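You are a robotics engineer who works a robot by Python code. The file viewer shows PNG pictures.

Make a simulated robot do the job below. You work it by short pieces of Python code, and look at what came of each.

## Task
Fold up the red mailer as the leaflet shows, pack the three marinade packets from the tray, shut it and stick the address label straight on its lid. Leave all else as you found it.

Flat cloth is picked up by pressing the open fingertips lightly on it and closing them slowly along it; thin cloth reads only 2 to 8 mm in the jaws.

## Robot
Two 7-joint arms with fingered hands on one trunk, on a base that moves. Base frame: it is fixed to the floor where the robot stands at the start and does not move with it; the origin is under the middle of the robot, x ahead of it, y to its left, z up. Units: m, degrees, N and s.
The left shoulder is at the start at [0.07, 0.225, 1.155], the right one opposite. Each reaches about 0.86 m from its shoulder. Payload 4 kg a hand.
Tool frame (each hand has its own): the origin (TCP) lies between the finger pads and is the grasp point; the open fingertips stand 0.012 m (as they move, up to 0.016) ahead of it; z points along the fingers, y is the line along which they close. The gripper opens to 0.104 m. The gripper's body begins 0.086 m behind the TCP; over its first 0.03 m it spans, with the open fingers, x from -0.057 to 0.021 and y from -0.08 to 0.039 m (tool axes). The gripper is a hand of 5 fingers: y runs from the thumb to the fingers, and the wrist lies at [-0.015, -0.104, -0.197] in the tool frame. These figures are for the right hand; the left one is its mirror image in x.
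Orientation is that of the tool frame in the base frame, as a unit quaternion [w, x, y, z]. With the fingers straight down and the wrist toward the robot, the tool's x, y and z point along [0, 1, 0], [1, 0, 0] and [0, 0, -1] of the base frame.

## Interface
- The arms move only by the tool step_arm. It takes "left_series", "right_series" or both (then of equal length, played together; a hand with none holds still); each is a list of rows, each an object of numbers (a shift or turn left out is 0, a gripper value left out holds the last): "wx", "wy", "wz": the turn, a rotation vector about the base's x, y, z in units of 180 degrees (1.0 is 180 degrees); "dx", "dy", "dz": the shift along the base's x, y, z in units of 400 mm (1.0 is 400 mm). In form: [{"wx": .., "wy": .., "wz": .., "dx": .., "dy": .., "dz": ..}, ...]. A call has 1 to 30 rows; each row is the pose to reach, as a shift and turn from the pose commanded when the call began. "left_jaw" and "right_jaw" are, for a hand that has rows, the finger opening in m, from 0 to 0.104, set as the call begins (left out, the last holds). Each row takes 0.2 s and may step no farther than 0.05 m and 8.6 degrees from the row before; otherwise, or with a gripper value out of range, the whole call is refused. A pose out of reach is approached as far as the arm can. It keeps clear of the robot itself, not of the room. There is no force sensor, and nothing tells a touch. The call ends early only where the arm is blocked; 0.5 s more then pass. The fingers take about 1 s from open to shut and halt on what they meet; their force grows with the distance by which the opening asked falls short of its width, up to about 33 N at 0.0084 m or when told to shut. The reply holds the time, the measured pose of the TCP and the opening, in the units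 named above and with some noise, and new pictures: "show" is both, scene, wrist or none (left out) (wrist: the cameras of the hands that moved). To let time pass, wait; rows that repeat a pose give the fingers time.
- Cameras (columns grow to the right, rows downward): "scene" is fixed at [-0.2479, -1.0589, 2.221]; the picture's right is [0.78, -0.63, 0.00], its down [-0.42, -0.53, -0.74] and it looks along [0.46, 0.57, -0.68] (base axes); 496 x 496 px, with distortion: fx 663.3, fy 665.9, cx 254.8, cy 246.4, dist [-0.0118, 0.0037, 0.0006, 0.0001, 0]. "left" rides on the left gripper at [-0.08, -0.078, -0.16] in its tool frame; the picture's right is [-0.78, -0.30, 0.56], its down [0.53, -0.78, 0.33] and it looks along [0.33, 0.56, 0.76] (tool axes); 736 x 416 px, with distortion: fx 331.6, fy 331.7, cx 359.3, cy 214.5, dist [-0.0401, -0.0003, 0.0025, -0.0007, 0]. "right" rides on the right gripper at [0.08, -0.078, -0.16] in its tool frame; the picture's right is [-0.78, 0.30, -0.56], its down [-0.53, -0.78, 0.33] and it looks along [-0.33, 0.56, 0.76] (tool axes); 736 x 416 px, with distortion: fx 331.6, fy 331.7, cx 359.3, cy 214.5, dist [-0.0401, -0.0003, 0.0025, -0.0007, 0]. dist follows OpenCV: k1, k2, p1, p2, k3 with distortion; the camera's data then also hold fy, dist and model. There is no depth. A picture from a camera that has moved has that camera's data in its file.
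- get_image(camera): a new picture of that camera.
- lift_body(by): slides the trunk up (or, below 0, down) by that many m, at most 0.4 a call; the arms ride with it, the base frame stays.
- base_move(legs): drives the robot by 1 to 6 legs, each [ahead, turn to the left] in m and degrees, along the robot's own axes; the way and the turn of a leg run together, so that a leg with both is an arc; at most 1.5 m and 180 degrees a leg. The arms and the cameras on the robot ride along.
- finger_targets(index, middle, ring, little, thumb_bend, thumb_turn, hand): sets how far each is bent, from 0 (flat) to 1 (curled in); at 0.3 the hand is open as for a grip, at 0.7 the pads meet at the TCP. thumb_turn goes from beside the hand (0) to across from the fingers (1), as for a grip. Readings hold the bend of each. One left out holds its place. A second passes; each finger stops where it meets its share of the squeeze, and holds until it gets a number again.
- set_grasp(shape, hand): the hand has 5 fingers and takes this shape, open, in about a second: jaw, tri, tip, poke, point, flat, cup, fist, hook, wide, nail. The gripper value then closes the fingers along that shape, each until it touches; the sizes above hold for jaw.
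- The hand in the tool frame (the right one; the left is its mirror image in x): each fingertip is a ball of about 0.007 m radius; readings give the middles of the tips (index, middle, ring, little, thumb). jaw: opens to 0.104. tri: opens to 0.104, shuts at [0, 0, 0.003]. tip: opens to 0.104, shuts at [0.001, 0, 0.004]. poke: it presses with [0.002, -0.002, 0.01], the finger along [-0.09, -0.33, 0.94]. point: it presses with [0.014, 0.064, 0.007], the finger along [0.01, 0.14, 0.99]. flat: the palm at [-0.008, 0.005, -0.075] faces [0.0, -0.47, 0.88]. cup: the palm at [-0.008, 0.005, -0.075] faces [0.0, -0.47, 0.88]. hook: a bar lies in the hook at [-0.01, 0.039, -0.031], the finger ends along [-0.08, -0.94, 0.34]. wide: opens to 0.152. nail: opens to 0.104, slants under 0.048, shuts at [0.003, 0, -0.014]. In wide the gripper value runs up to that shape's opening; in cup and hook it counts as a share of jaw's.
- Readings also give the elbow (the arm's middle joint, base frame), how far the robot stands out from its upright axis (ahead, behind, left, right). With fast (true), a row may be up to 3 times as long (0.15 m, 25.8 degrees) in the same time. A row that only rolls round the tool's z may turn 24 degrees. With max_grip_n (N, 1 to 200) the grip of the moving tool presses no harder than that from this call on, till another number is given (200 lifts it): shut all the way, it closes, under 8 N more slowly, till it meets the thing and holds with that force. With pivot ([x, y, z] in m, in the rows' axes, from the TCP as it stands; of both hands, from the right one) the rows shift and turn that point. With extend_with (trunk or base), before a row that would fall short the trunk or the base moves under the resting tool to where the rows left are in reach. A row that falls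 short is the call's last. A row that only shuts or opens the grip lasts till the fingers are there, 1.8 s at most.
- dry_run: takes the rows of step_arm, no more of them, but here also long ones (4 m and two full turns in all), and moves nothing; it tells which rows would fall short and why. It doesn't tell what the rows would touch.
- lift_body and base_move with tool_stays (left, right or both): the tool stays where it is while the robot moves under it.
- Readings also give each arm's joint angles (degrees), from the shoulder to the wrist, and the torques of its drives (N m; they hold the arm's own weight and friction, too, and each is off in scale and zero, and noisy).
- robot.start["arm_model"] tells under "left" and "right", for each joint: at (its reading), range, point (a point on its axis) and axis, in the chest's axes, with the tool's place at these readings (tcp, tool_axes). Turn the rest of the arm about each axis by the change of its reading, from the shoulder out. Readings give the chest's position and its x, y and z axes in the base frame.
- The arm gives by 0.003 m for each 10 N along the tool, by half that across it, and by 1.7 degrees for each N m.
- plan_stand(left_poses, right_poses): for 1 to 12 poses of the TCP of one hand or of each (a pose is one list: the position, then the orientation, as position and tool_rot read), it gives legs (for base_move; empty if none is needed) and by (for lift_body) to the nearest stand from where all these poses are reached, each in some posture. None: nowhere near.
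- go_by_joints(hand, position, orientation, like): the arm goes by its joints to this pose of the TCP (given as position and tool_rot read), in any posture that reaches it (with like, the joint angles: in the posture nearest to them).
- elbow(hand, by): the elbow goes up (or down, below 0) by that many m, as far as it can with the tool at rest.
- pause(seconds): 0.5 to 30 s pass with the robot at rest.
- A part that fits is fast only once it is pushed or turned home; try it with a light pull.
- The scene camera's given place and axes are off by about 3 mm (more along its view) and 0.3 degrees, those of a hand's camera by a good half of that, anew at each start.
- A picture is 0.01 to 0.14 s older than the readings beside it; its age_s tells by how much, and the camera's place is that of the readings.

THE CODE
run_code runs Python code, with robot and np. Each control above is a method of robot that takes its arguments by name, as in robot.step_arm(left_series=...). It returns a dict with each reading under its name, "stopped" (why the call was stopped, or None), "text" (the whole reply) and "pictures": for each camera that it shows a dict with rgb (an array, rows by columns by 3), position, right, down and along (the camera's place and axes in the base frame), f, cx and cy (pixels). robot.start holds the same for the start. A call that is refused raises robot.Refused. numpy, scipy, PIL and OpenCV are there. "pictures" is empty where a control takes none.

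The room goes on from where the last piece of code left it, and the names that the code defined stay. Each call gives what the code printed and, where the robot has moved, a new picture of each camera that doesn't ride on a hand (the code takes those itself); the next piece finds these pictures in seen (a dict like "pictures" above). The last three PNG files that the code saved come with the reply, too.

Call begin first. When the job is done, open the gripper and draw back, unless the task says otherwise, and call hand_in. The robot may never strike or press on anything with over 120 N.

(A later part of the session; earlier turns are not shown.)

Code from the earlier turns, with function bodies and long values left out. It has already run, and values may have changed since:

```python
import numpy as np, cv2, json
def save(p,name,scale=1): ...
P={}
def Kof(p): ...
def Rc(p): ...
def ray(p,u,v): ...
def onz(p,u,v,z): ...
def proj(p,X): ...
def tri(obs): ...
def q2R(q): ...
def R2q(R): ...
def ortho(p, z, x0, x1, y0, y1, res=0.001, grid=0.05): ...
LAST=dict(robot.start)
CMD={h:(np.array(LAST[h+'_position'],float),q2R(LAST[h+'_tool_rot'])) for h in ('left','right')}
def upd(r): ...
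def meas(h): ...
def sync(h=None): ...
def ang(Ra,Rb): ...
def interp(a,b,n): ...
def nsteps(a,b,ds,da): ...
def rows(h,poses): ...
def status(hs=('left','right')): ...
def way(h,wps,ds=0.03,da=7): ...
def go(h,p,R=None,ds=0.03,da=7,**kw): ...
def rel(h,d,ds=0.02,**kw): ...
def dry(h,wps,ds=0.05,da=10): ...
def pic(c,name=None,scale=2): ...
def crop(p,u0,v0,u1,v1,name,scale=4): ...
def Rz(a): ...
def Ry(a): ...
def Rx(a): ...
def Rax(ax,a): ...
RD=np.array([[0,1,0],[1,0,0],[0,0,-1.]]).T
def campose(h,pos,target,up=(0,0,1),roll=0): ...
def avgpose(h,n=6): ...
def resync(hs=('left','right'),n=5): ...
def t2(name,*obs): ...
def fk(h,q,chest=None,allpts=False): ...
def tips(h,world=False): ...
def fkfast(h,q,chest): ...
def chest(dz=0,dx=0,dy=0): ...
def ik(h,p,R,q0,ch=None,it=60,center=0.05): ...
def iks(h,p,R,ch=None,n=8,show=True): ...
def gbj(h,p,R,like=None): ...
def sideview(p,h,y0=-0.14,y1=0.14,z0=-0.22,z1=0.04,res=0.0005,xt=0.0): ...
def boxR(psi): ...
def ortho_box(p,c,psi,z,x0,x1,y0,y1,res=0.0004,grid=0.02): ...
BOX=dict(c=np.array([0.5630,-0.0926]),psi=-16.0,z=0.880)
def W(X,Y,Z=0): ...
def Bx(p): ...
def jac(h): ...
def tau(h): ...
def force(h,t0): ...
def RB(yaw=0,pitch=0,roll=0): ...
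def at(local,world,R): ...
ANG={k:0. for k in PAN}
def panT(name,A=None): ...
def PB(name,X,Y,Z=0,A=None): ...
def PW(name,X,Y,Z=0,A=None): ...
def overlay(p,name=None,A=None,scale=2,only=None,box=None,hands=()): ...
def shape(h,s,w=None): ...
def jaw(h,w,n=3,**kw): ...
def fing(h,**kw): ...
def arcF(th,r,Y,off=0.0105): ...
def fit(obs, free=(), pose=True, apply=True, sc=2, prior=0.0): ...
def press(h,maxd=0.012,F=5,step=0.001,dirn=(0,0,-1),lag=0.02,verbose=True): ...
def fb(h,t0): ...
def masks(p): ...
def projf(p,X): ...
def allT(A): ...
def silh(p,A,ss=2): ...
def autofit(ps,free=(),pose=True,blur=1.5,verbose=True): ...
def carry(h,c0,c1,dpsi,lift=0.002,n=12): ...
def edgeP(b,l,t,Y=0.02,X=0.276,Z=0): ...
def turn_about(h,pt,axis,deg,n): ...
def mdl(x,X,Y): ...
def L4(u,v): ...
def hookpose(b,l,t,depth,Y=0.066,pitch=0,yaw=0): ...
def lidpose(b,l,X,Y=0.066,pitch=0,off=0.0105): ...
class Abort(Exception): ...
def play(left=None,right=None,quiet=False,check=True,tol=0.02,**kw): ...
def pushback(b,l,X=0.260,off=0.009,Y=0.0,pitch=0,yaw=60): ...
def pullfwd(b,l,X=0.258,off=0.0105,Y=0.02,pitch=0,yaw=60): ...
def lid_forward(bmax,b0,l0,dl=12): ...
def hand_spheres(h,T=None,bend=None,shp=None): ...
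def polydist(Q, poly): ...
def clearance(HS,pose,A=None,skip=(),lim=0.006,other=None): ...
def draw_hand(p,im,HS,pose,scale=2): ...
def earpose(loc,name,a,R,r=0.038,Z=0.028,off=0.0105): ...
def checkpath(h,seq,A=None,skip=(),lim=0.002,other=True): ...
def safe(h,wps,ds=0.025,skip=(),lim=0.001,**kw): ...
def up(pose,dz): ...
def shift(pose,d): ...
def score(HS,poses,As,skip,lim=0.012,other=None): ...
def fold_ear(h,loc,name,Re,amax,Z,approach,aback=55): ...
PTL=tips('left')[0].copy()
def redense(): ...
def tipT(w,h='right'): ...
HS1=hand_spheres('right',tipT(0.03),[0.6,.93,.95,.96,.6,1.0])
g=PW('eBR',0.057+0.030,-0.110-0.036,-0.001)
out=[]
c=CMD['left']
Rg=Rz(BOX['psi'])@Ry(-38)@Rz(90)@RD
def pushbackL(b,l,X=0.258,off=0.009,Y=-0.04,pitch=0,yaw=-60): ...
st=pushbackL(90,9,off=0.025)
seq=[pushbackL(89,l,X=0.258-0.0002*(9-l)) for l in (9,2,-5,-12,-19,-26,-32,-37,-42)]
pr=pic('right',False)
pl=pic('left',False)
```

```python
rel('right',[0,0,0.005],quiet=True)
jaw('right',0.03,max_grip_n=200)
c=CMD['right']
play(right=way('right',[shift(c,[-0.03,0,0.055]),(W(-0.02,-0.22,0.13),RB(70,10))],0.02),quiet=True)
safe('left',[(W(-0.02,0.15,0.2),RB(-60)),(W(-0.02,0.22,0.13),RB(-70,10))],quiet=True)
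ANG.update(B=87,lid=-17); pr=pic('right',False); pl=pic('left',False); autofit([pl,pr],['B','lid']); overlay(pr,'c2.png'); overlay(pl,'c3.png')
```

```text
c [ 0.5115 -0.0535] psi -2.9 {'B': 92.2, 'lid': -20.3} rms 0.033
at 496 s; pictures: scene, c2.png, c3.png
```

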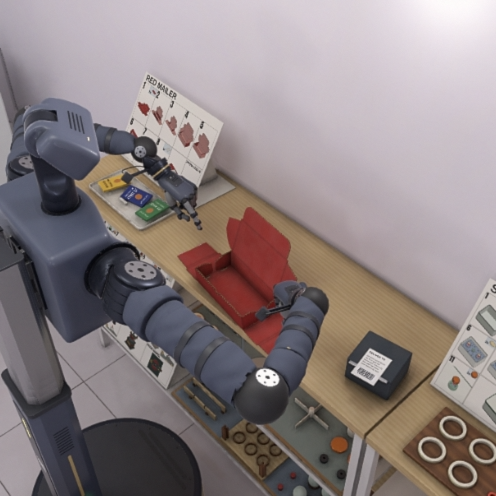

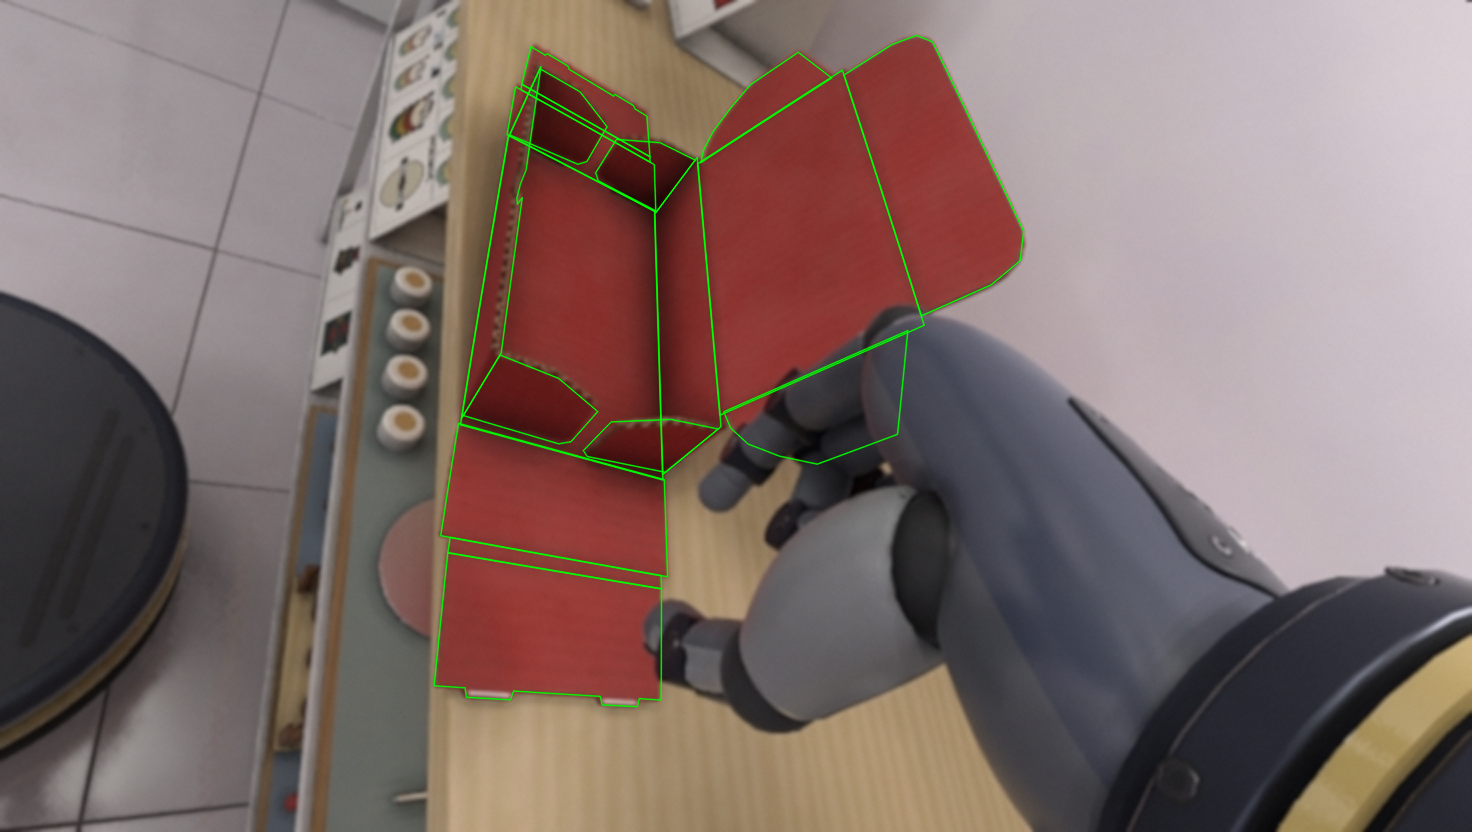

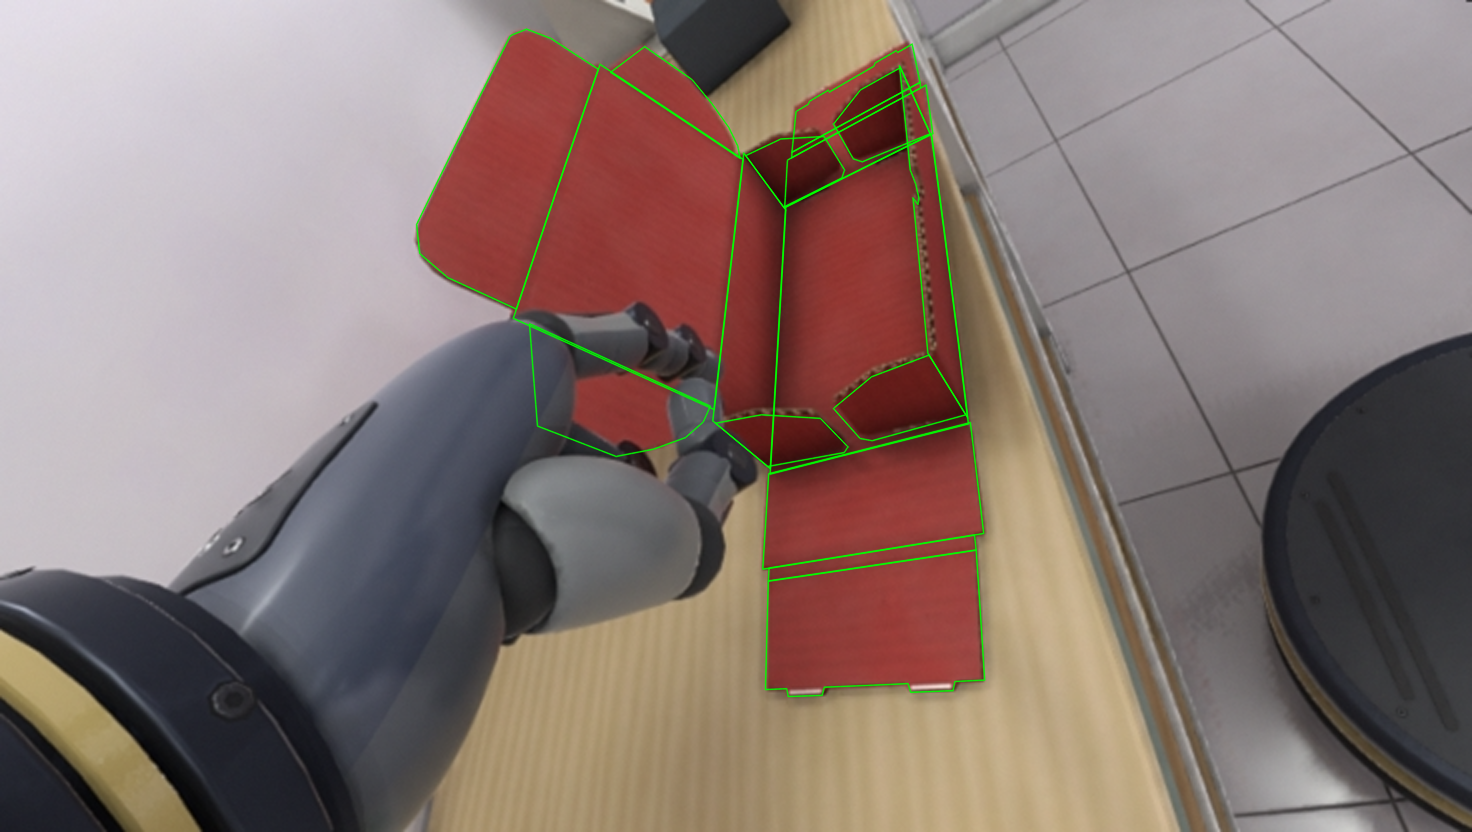

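```python
ANG.update(F=85,B=91,lid=-19)
shape('left','nail',0.048); THL=tips('left')[4].copy(); print(THL)
shape('right','tri',0.04)
def grab_front(h,Y,yaw=0,N=22):
    g=PW('F',-0.057-0.036,Y,-0.001); Rg=RB(yaw,0)
    safe(h,[(g+[0,0,0.09],Rg),(g,Rg)],ds=0.02,quiet=True)
    jaw(h,0.0,n=2,max_grip_n=N)
grab_front('right',0.05,yaw=3)
pl=pic('left',False); autofit([pl],['lid']); overlay(pl,'c1.png')
c0=np.array([*BOX['c'],0]); c1=np.array([0.545,-0.025,0]); dpsi=0-BOX['psi']
left_seq=way('left',[(CMD['left'][0]+[0.035,0.05,0],None)])
play(left=left_seq,quiet=True)
rel('right',[0,0,0.001],quiet=True); carry('right',c0,c1,dpsi,lift=0); rel('right',[0,0,-0.001],quiet=True)
BOX.update(c=c1[:2].copy(),psi=0.0)
pl=pic('left',False); autofit([pl],['lid']); overlay(pl,'c2.png')
```

```text
[-0.001  -0.0327 -0.0148]
c [ 0.5136 -0.0544] psi -3.2 {'lid': -19.6} rms 0.026
right p [0.4812 0.0258 0.9186] err [-0.2799  0.3036 -0.6759] ang 0.6 w 0.0 q [59.7, 17.1, -94.2, 114.7, 21.5, -94.0, 93.8]
c [ 0.5408 -0.0256] psi -1.3 {'lid': -20.7} rms 0.033
at 513 s; pictures: scene, c1.png, c2.png
```

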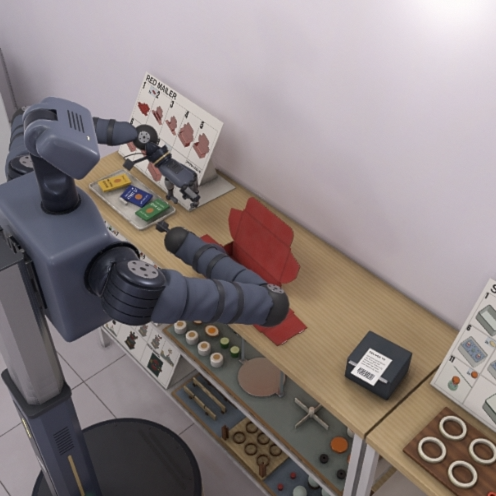

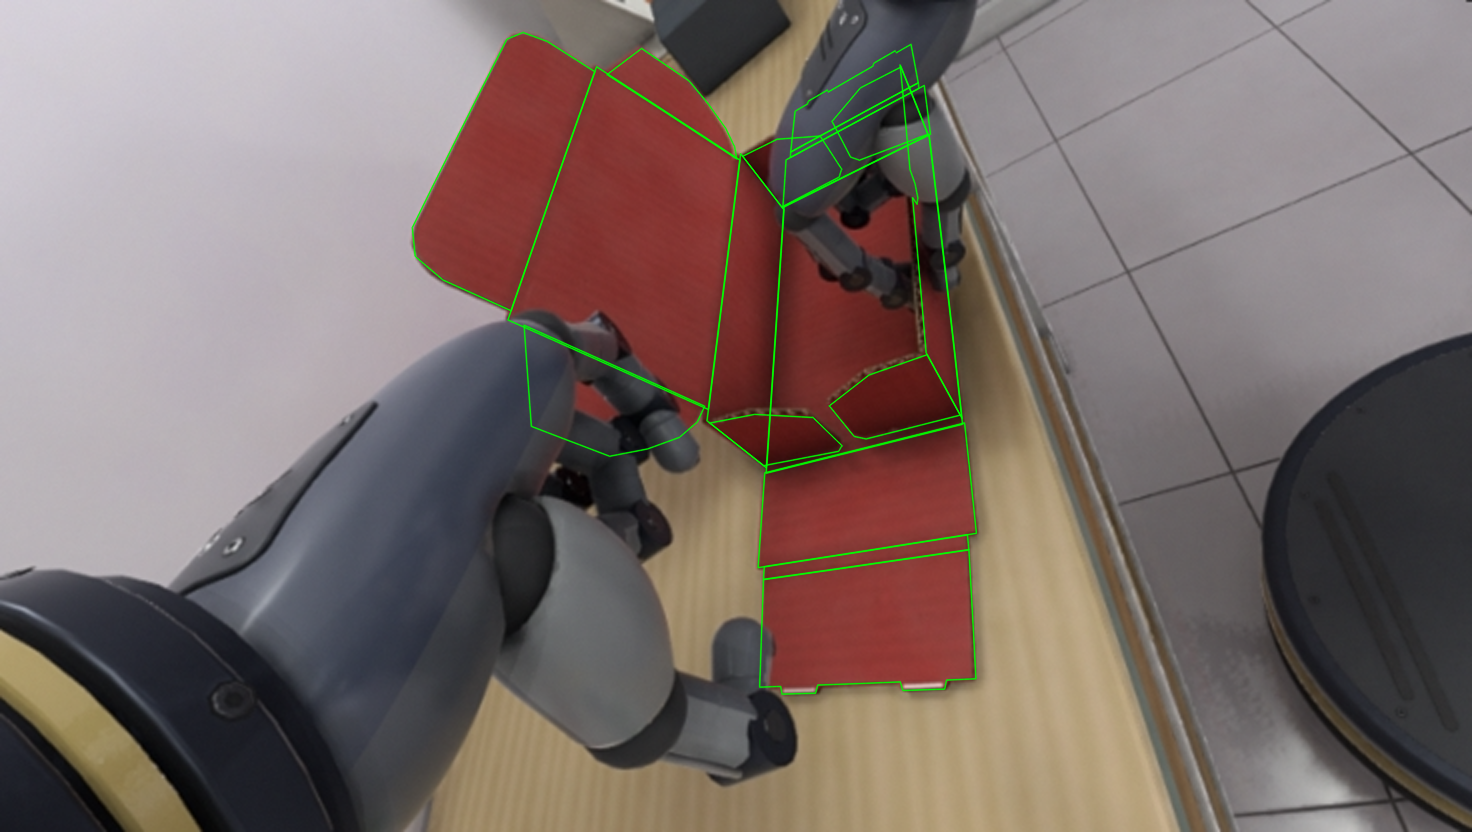

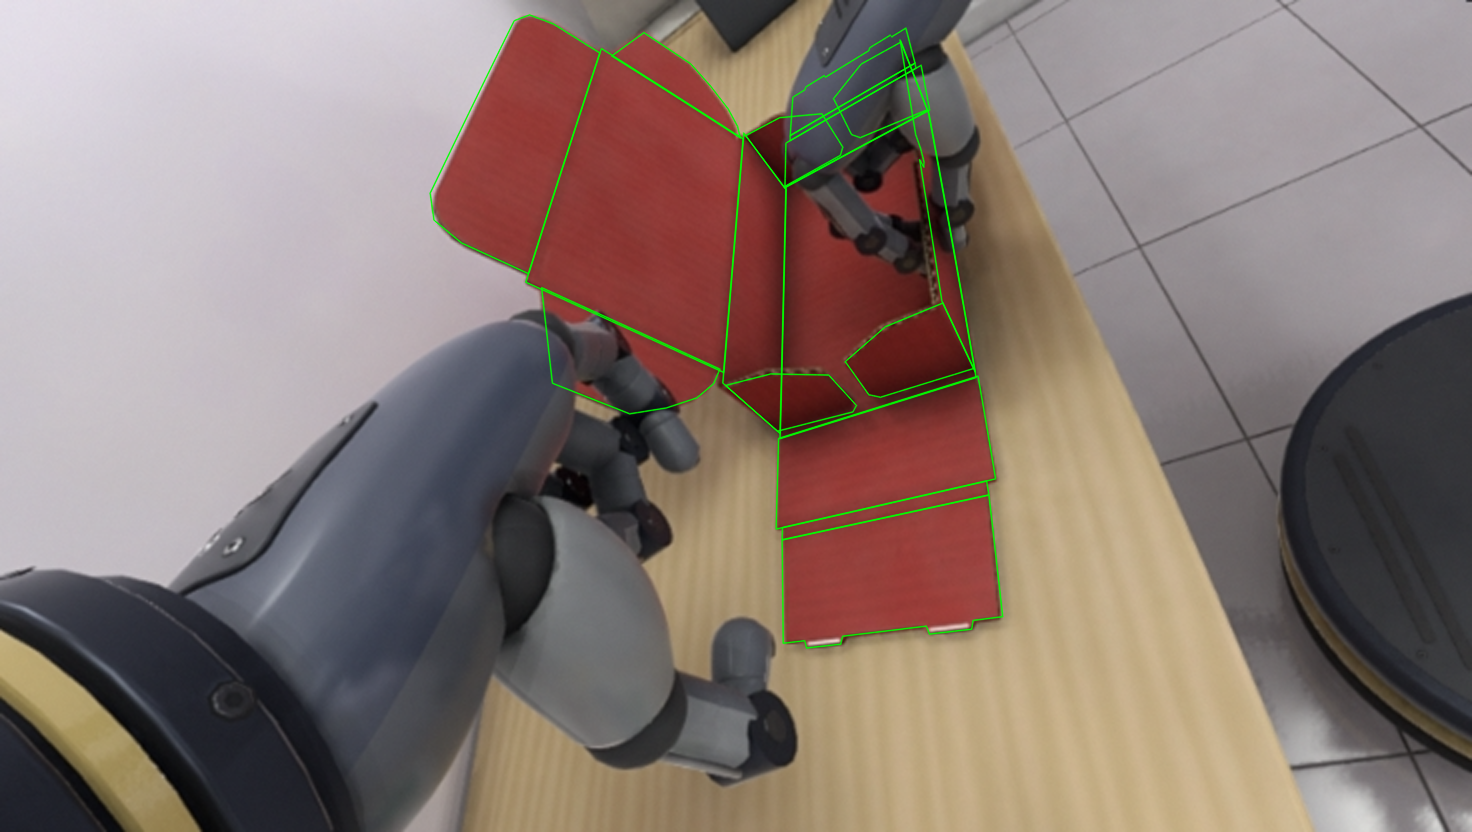

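```python
autofit([pl,pic('right',False)],['lid'])
Rl=RB(-75,24)
safe('left',[at(THL,W(-0.015,0.262,0.06),Rl),at(THL,W(-0.015,0.258,0.011),Rl)],ds=0.02)
AXX=Rz(BOX['psi'])@[1.,0,0]; R_HOLD=CMD['right']
play(right=turn_about('right',W(0,-0.113,-0.002),AXX,5.5,5))
pl=pic('left',False); overlay(pl,'c1.png',hands=['left']); overlay(pic('right',False),'c2.png',hands=['left'])
```

```text
c [ 0.5392 -0.0249] psi -1.7 {'lid': -21.5} rms 0.046
left p [0.5405 0.1982 0.8937] err [-0.4566 -0.5346  0.4202] ang 0.3 w 0.0484 q [47.5, 59.9, -77.6, 88.9, 142.2, -40.4, -95.2]
right p [0.4819 0.0225 0.9336] err [0.5472 1.3668 0.0005] ang 0.5 w 0.0 q [59.7, 21.3, -92.5, 118.6, 21.3, -90.1, 95.6]
at 517 s; pictures: scene, c1.png, c2.png
```

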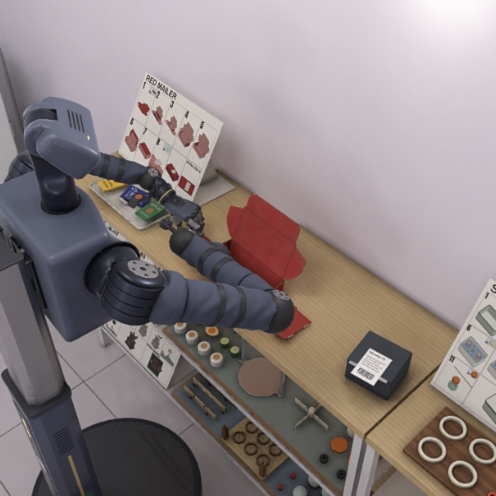

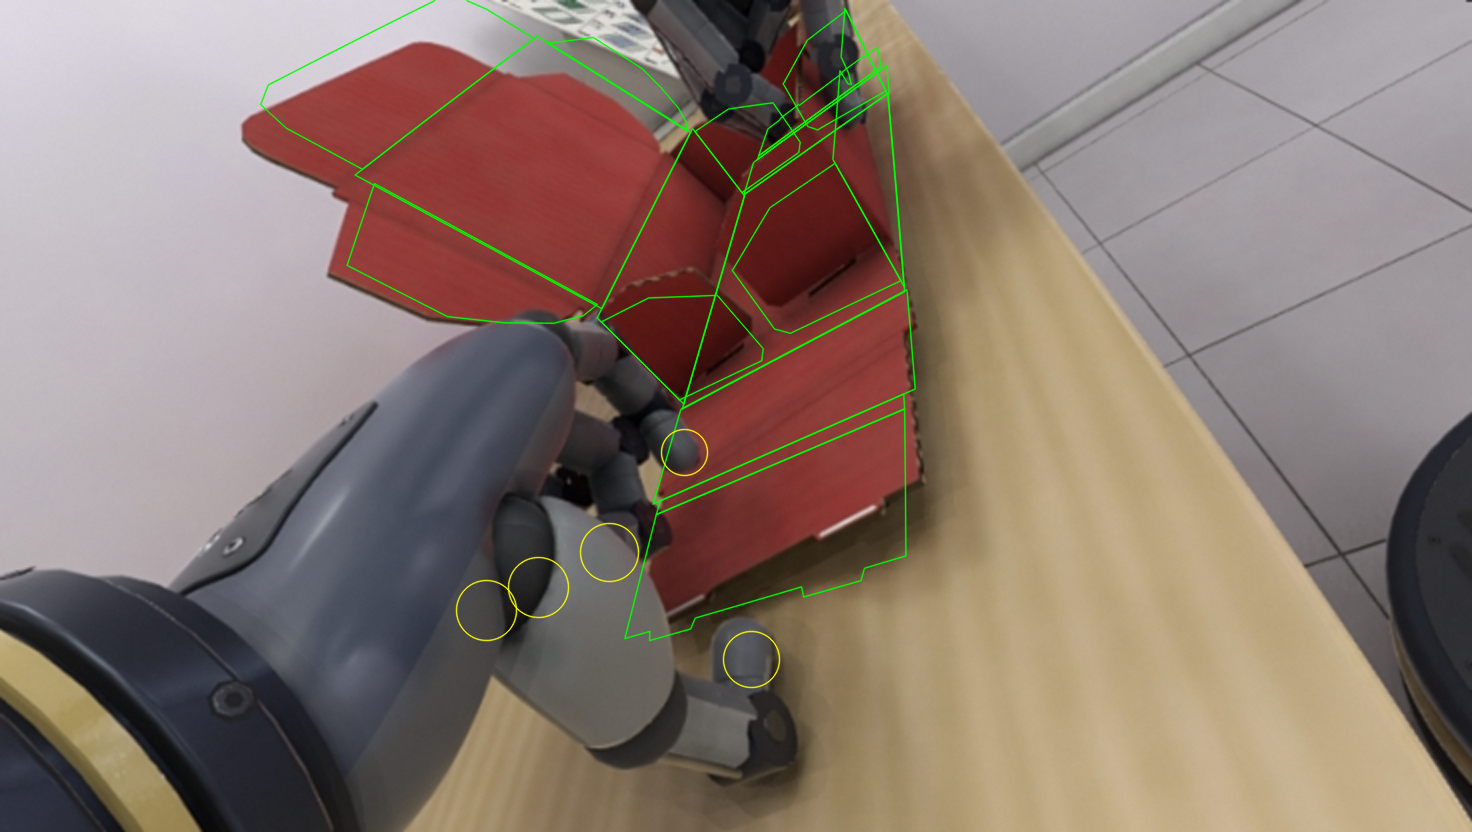

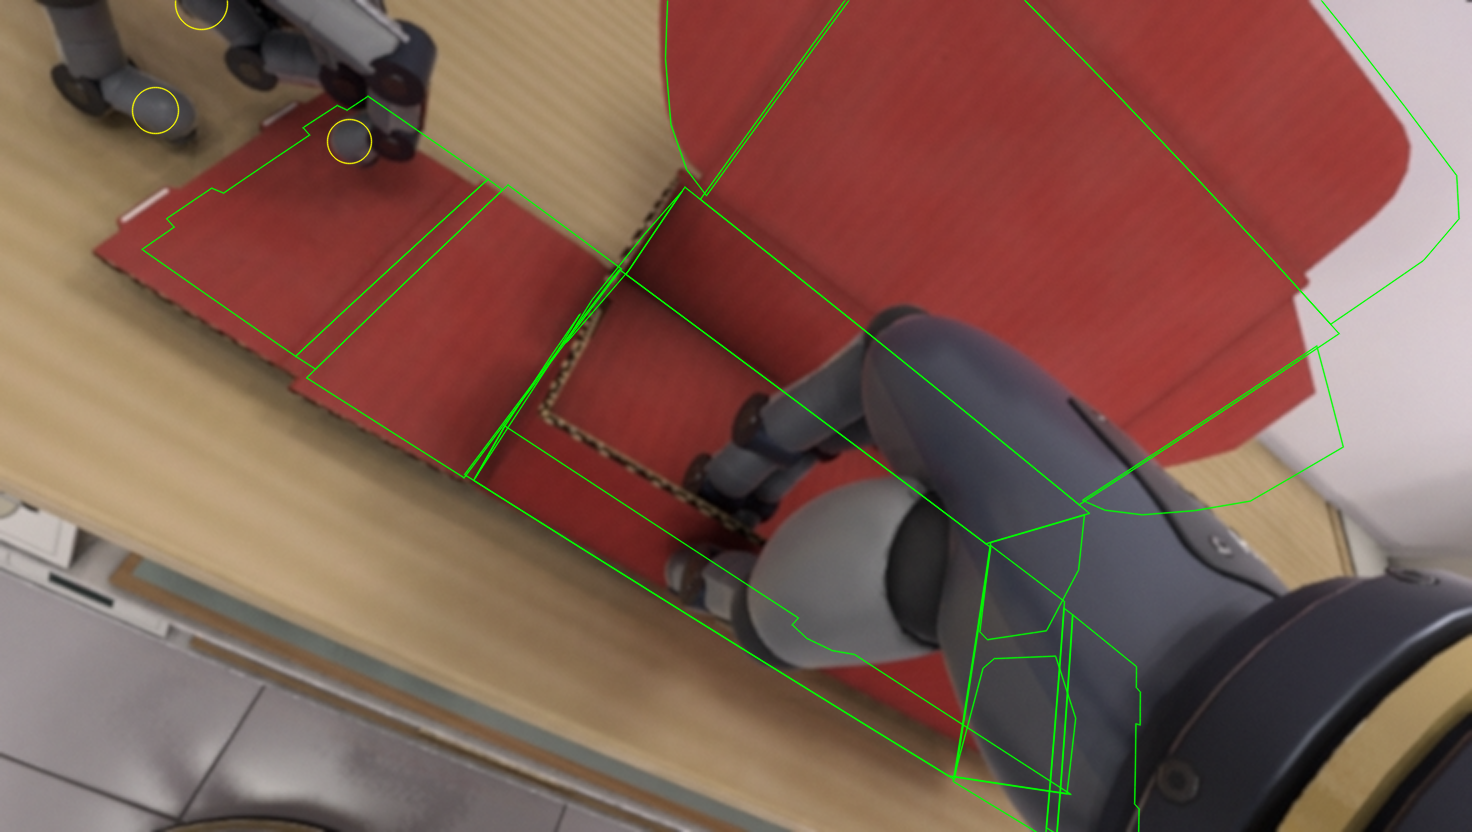

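```python
pl,pr=P['left'],P['right']
for nm,a,b in [('front corner',(919,480),(95,252)),('front tab',(847,521),(146,205)),('back tab',(686,605),(280,115))]:
    X,e=tri([(pl,a[0]/2,a[1]/2),(pr,b[0]/2,b[1]/2)]); print(nm,Bx(X),np.round(e,4))
print([Bx(t) for t in tips('left',True)])
```

```text
front corner [-0.0669  0.2266  0.0187] [0.0008 0.0008]
front tab [-0.0467  0.2303  0.0176] [0.0006 0.0006]
back tab [0.0115 0.2353 0.0115] [0.0004 0.0004]
[array([-0.0007,  0.2007,  0.0368]), array([-0.003 ,  0.2475,  0.0525]), array([0.0103, 0.2575, 0.0595]), array([0.0218, 0.2632, 0.0638]), array([-0.0157,  0.2574,  0.0118])]
at 517 s; pictures: none, as the robot has not moved
```

```python
play(right=turn_about('right',W(0,-0.113,-0.002),AXX,2.0,2),quiet=True)
Rl=RB(-78,28)
play(left=way('left',[at(THL,W(-0.032,0.250,0.0095),Rl),at(THL,W(-0.032,0.219,0.0095),Rl)],0.006))
overlay(pic('right',False),'c1.png',hands=['left'],only=['none'])
play(right=way('right',[R_HOLD],0.004,2),quiet=True)
press('right',0.008,F=7,step=0.002)
pl=pic('left',False); pr=pic('right',False); ANG.update(SL=7,TL=3,IL=3); autofit([pl,pr],['lid','SL']); overlay(pl,'c2.png',hands=['left']); overlay(pr,'c3.png',hands=['left'])
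print([Bx(t) for t in tips('left',True)[[0,4]]])
```

```text
left p [0.5199 0.159  0.8945] err [-1.087  -0.8804  0.2159] ang 0.3 w 0.0484 q [42.6, 58.2, -73.9, 92.6, 142.2, -39.3, -96.8]
press right [(1.8, 2.4), (7.4, 4.2)] tipsZ [0.033  0.033  0.1002 0.1062 0.0331]
c [ 0.5442 -0.0183] psi 4.2 {'lid': -22.0, 'SL': 10.3} rms 0.045
[array([-0.0116,  0.1581,  0.0405]), array([-0.0179,  0.2144,  0.0112])]
at 523 s; pictures: scene, c1.png, c2.png, c3.png
```

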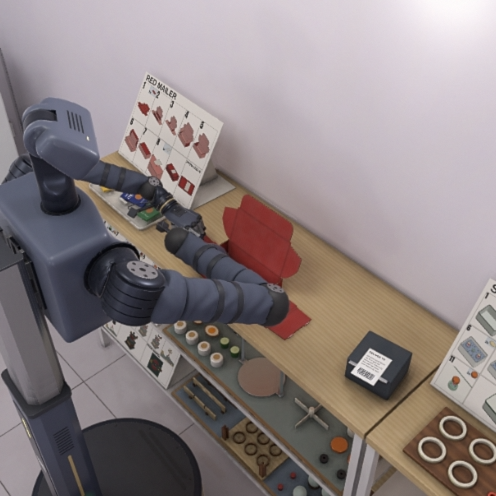

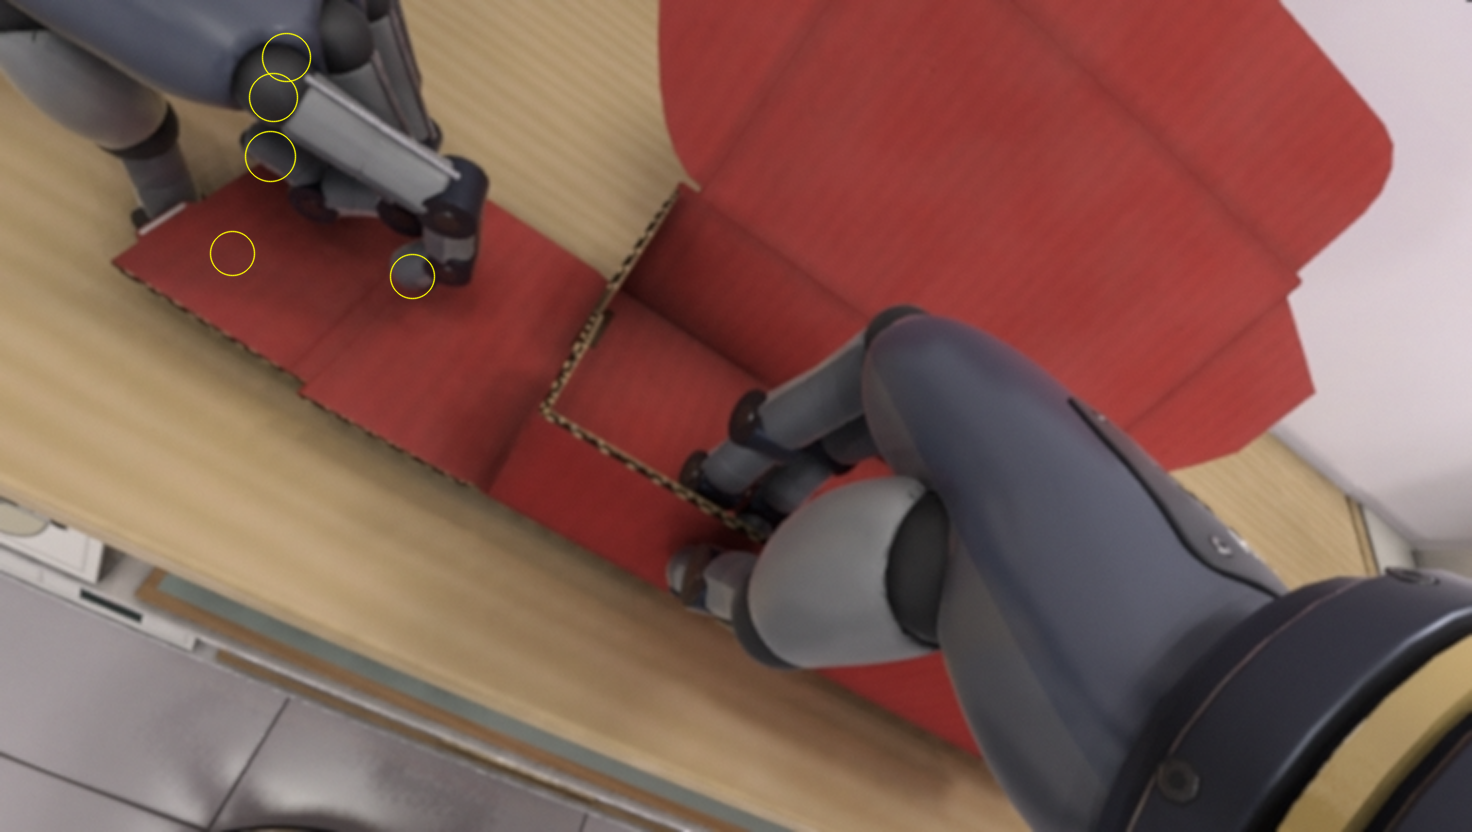

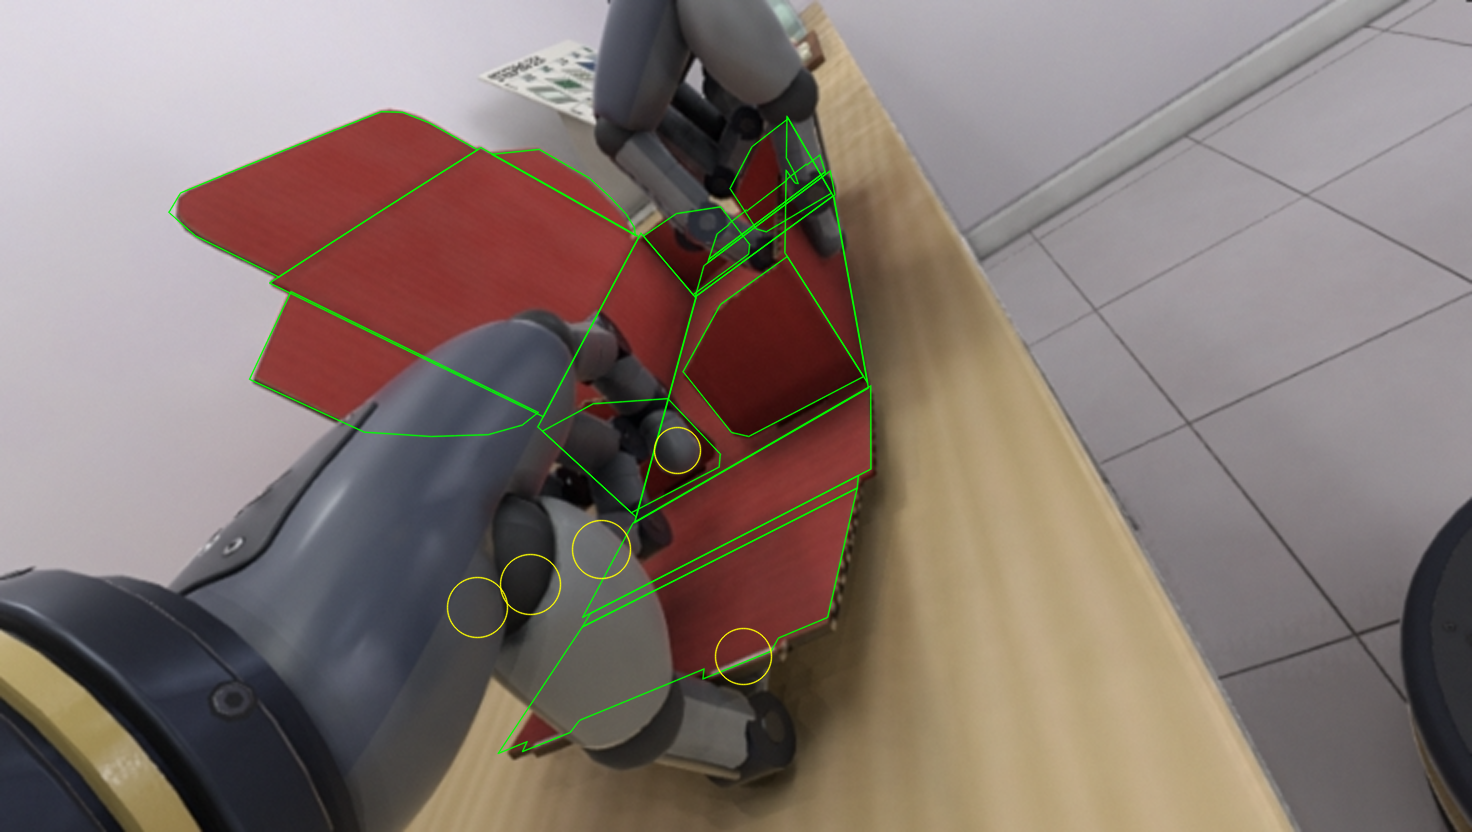

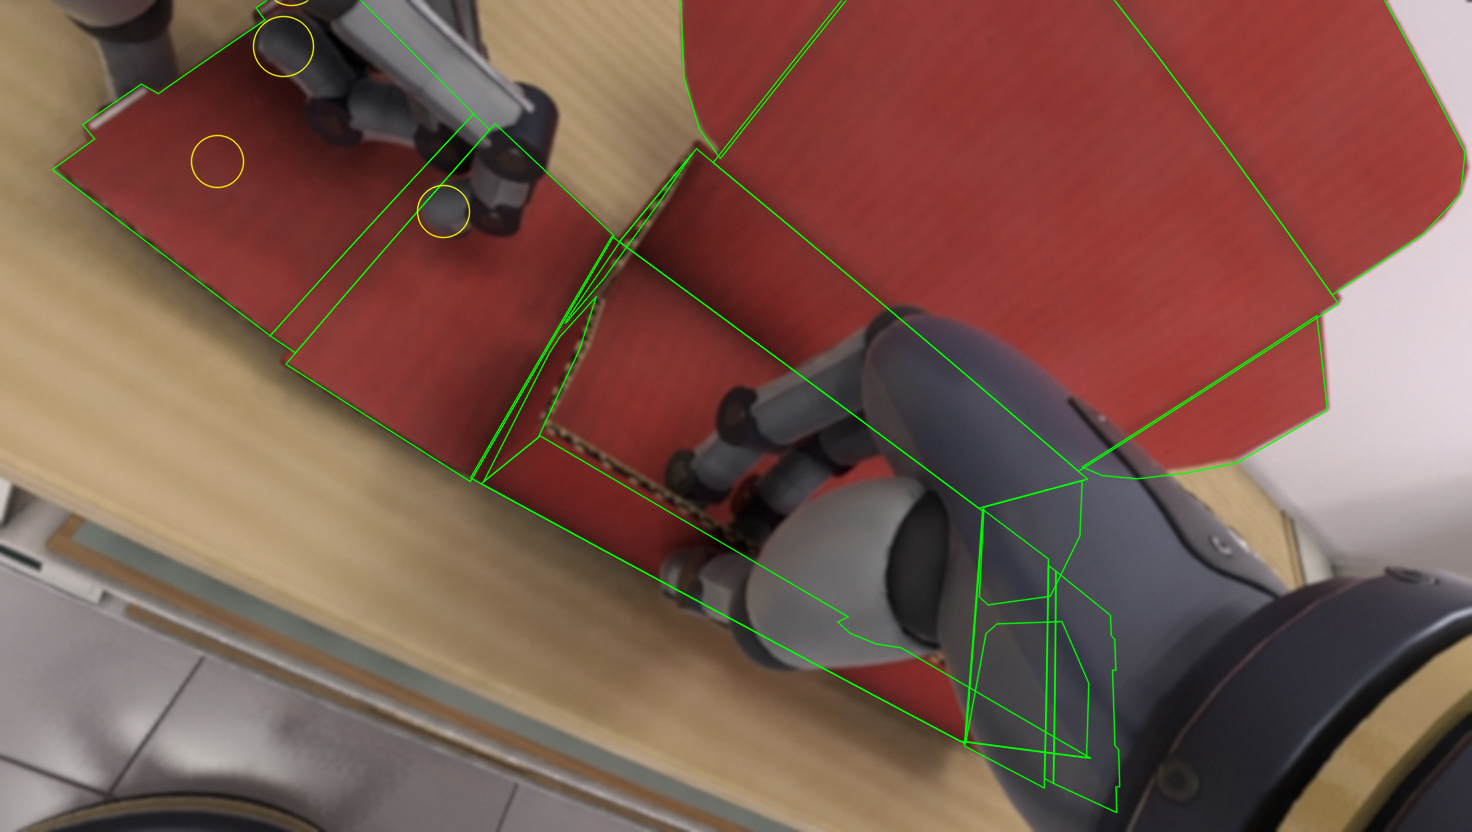

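```python
def sidepose(loc,n,s,t,i,R,X=0.0,Yf=0.214,off=0.0105):
    sy=1 if n=='L' else -1
    A={'S'+n:s,'T'+n:t,'I'+n:i}
    return at(loc,PW('I'+n,X,sy*Yf,-off,A),R),A
prof=[(12,3,3,28,-0.018),(20,5,5,28,-0.016),(30,7,7,28,-0.012),(40,8,8,28,-0.008),(50,9,9,28,-0.004),(60,9,9,30,0),(70,9,9,32,0.004),(80,9,9,35,0.008),(88,9,9,38,0.01)]
sq=[sidepose(THL,'L',s,t,i,RB(-82,pt),X) for s,t,i,pt,X in prof]
print(checkpath('left',[a for a,b in sq],[b for a,b in sq],lim=0.008))
print(dry('left',[a for a,b in sq]))
```

```text
{('thumb_d', 'IL'): (-2.0, 5), ('thumb_m', 'IL'): (-2.1, 0), ('thumb_p', 'IL'): (4.8, 1), ('thumb_d', 'table'): (7.9, 0), ('thumb_m', 'table'): (7.4, 0)}
every row is in reach
left fingertips at the last pose, as now bent (base frame): [[0.555, 0.046, 1.024], [0.555, 0.095, 1.028], [0.569, 0.106, 1.033], [0.58, 0.113, 1.037], [0.545, 0.095, 0.985]]
at 523 s; pictures: scene
```

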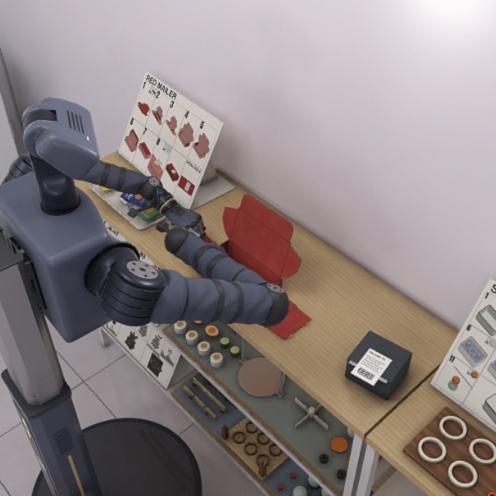

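```python
play(left=way('left',[a for a,b in sq[:5]],0.008))
ANG.update(SL=50,TL=9,IL=9); pl=pic('left',False); pr=pic('right',False); autofit([pl,pr],['SL','IL']); overlay(pr,'c1.png',hands=['left'])
sq=[sidepose(THL,'L',s,t,i,RB(-82,pt),X) for s,t,i,pt,X in prof]
play(left=way('left',[a for a,b in sq[5:]],0.008))
ANG.update(SL=86,TL=9,IL=9); pl=pic('left',False); pr=pic('right',False); autofit([pl,pr],['SL','IL']); overlay(pr,'c2.png',hands=['left']); overlay(pl,'c3.png',hands=['left'])
```

```text
left p [0.5345 0.1234 0.9659] err [-1.265   0.4253  1.0788] ang 0.2 w 0.0476 q [53.7, 58.9, -78.3, 101.5, 135.6, -33.3, -80.1]
c [ 0.5441 -0.0183] psi 3.9 {'SL': 52.6, 'IL': 4.4} rms 0.065
left p [0.5532 0.0619 0.9925] err [-1.283  -0.3426 -0.8435] ang 0.1 w 0.0476 q [50.1, 51.4, -72.7, 99.2, 142.1, -31.1, -85.7]
c [ 0.5439 -0.0181] psi 4.0 {'SL': 89.0, 'IL': 9.0} rms 0.062
at 529 s; pictures: scene, c1.png, c2.png, c3.png
```

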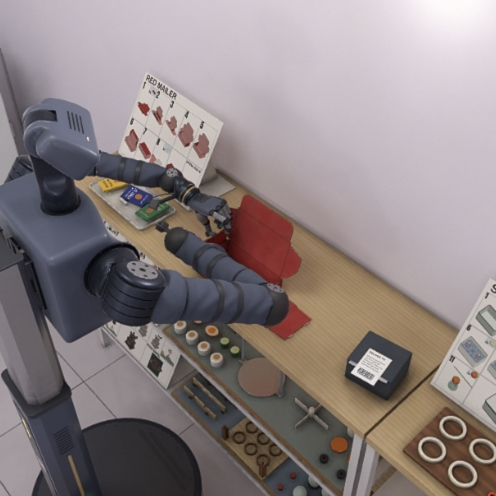

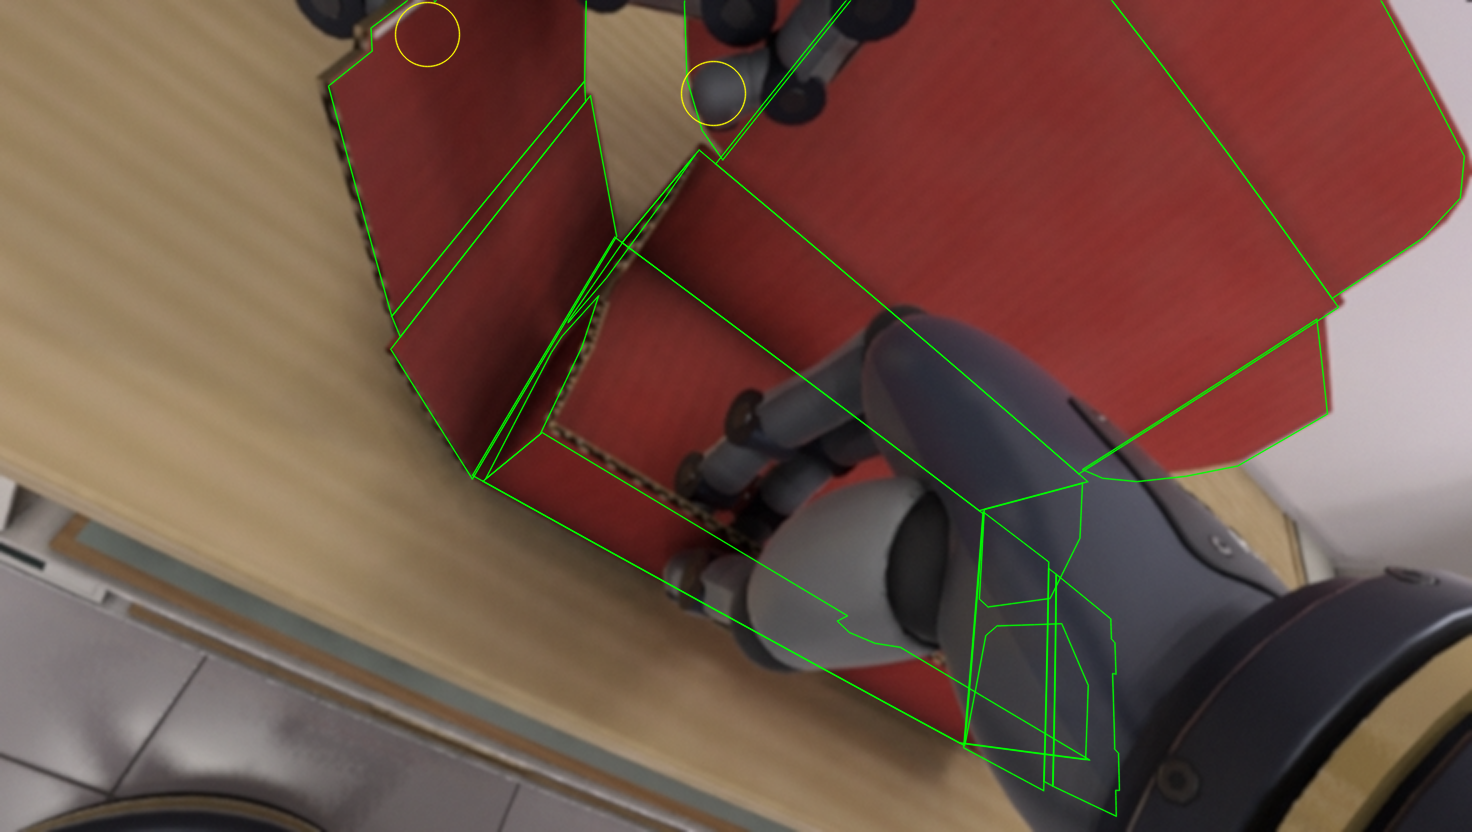

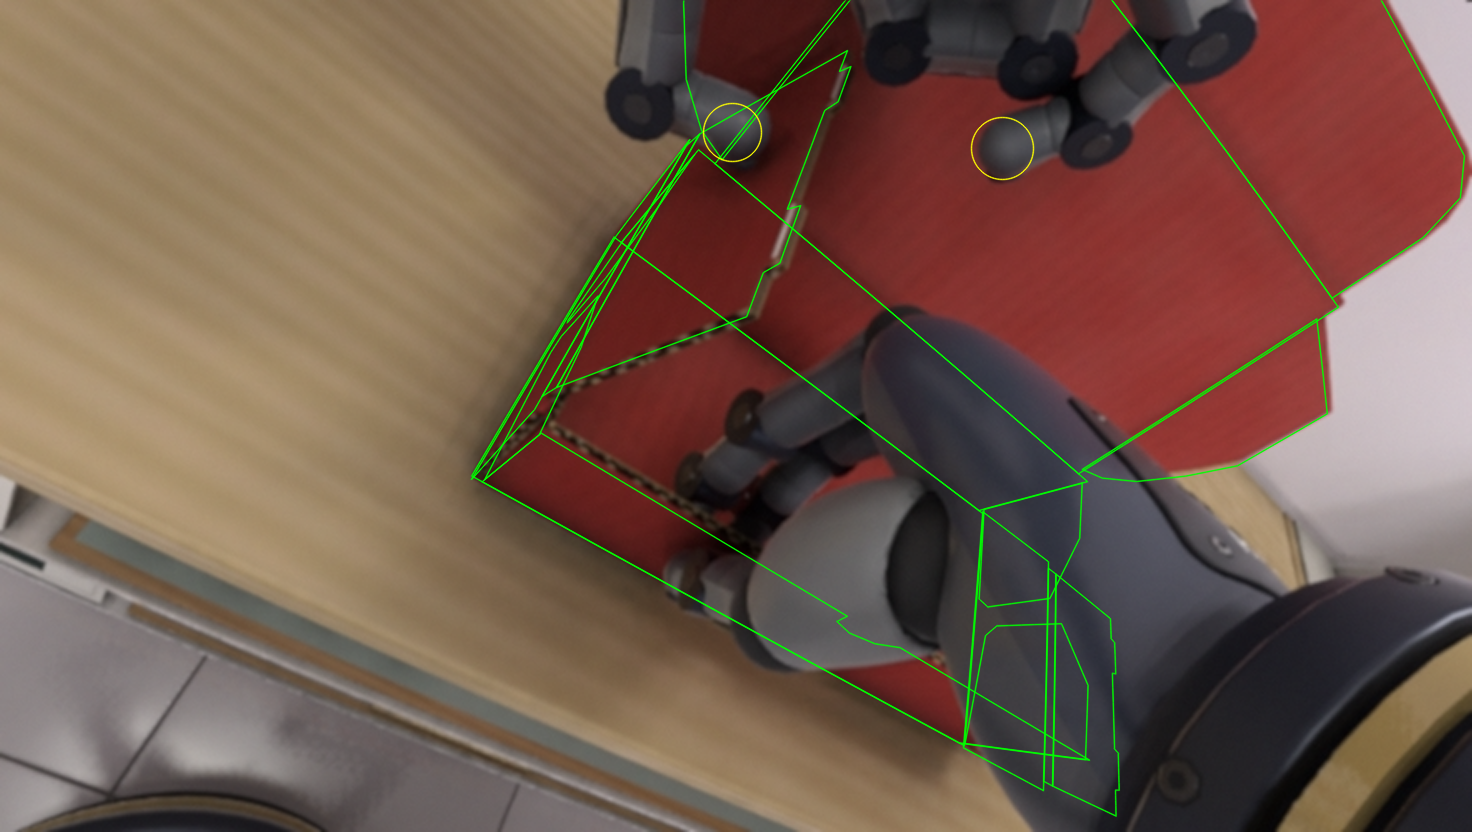

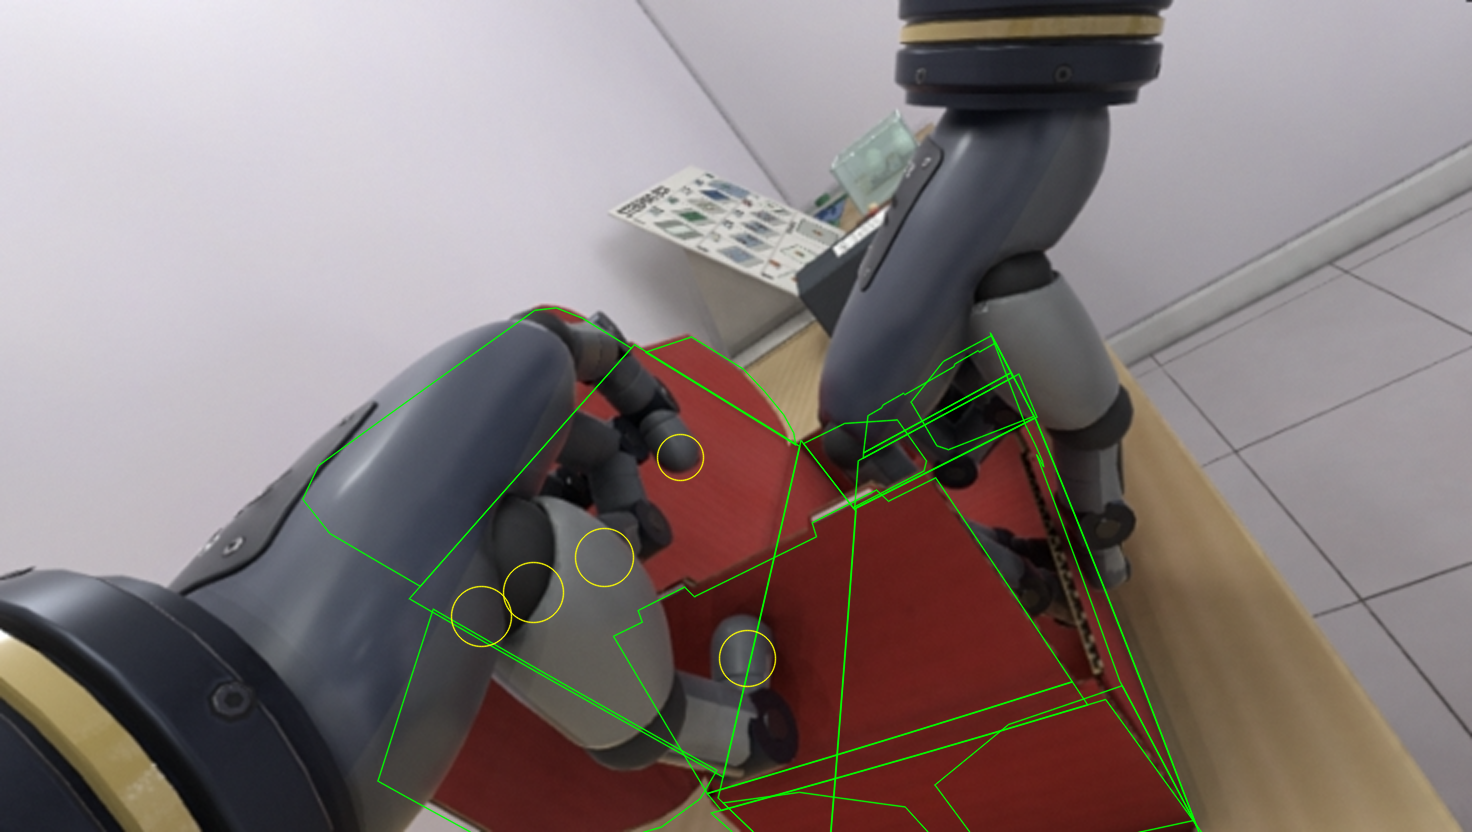

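```python
play(left=way('left',[a for a,b in sq[::-1][1:6]]+[shift(sq[3][0],[0,0.02,0.0]),shift(sq[3][0],[-0.01,0.05,0.07])],0.012),quiet=True)
rel('right',[0,0,0.004],quiet=True); jaw('right',0.04,max_grip_n=200); rel('right',[0,0,0.09],quiet=True)
go('right',W(-0.03,-0.22,0.13),RB(70,10),quiet=True)
ANG.update(SL=50,TL=2,IL=2); pl=pic('left',False); pr=pic('right',False); autofit([pl,pr],['SL','IL','lid']); overlay(pr,'c2.png'); overlay(pl,'c3.png')
```

```text
c [ 0.5448 -0.0197] psi 3.3 {'SL': 52.2, 'IL': -4.0, 'lid': -21.1} rms 0.041
at 540 s; pictures: scene, c2.png, c3.png
```

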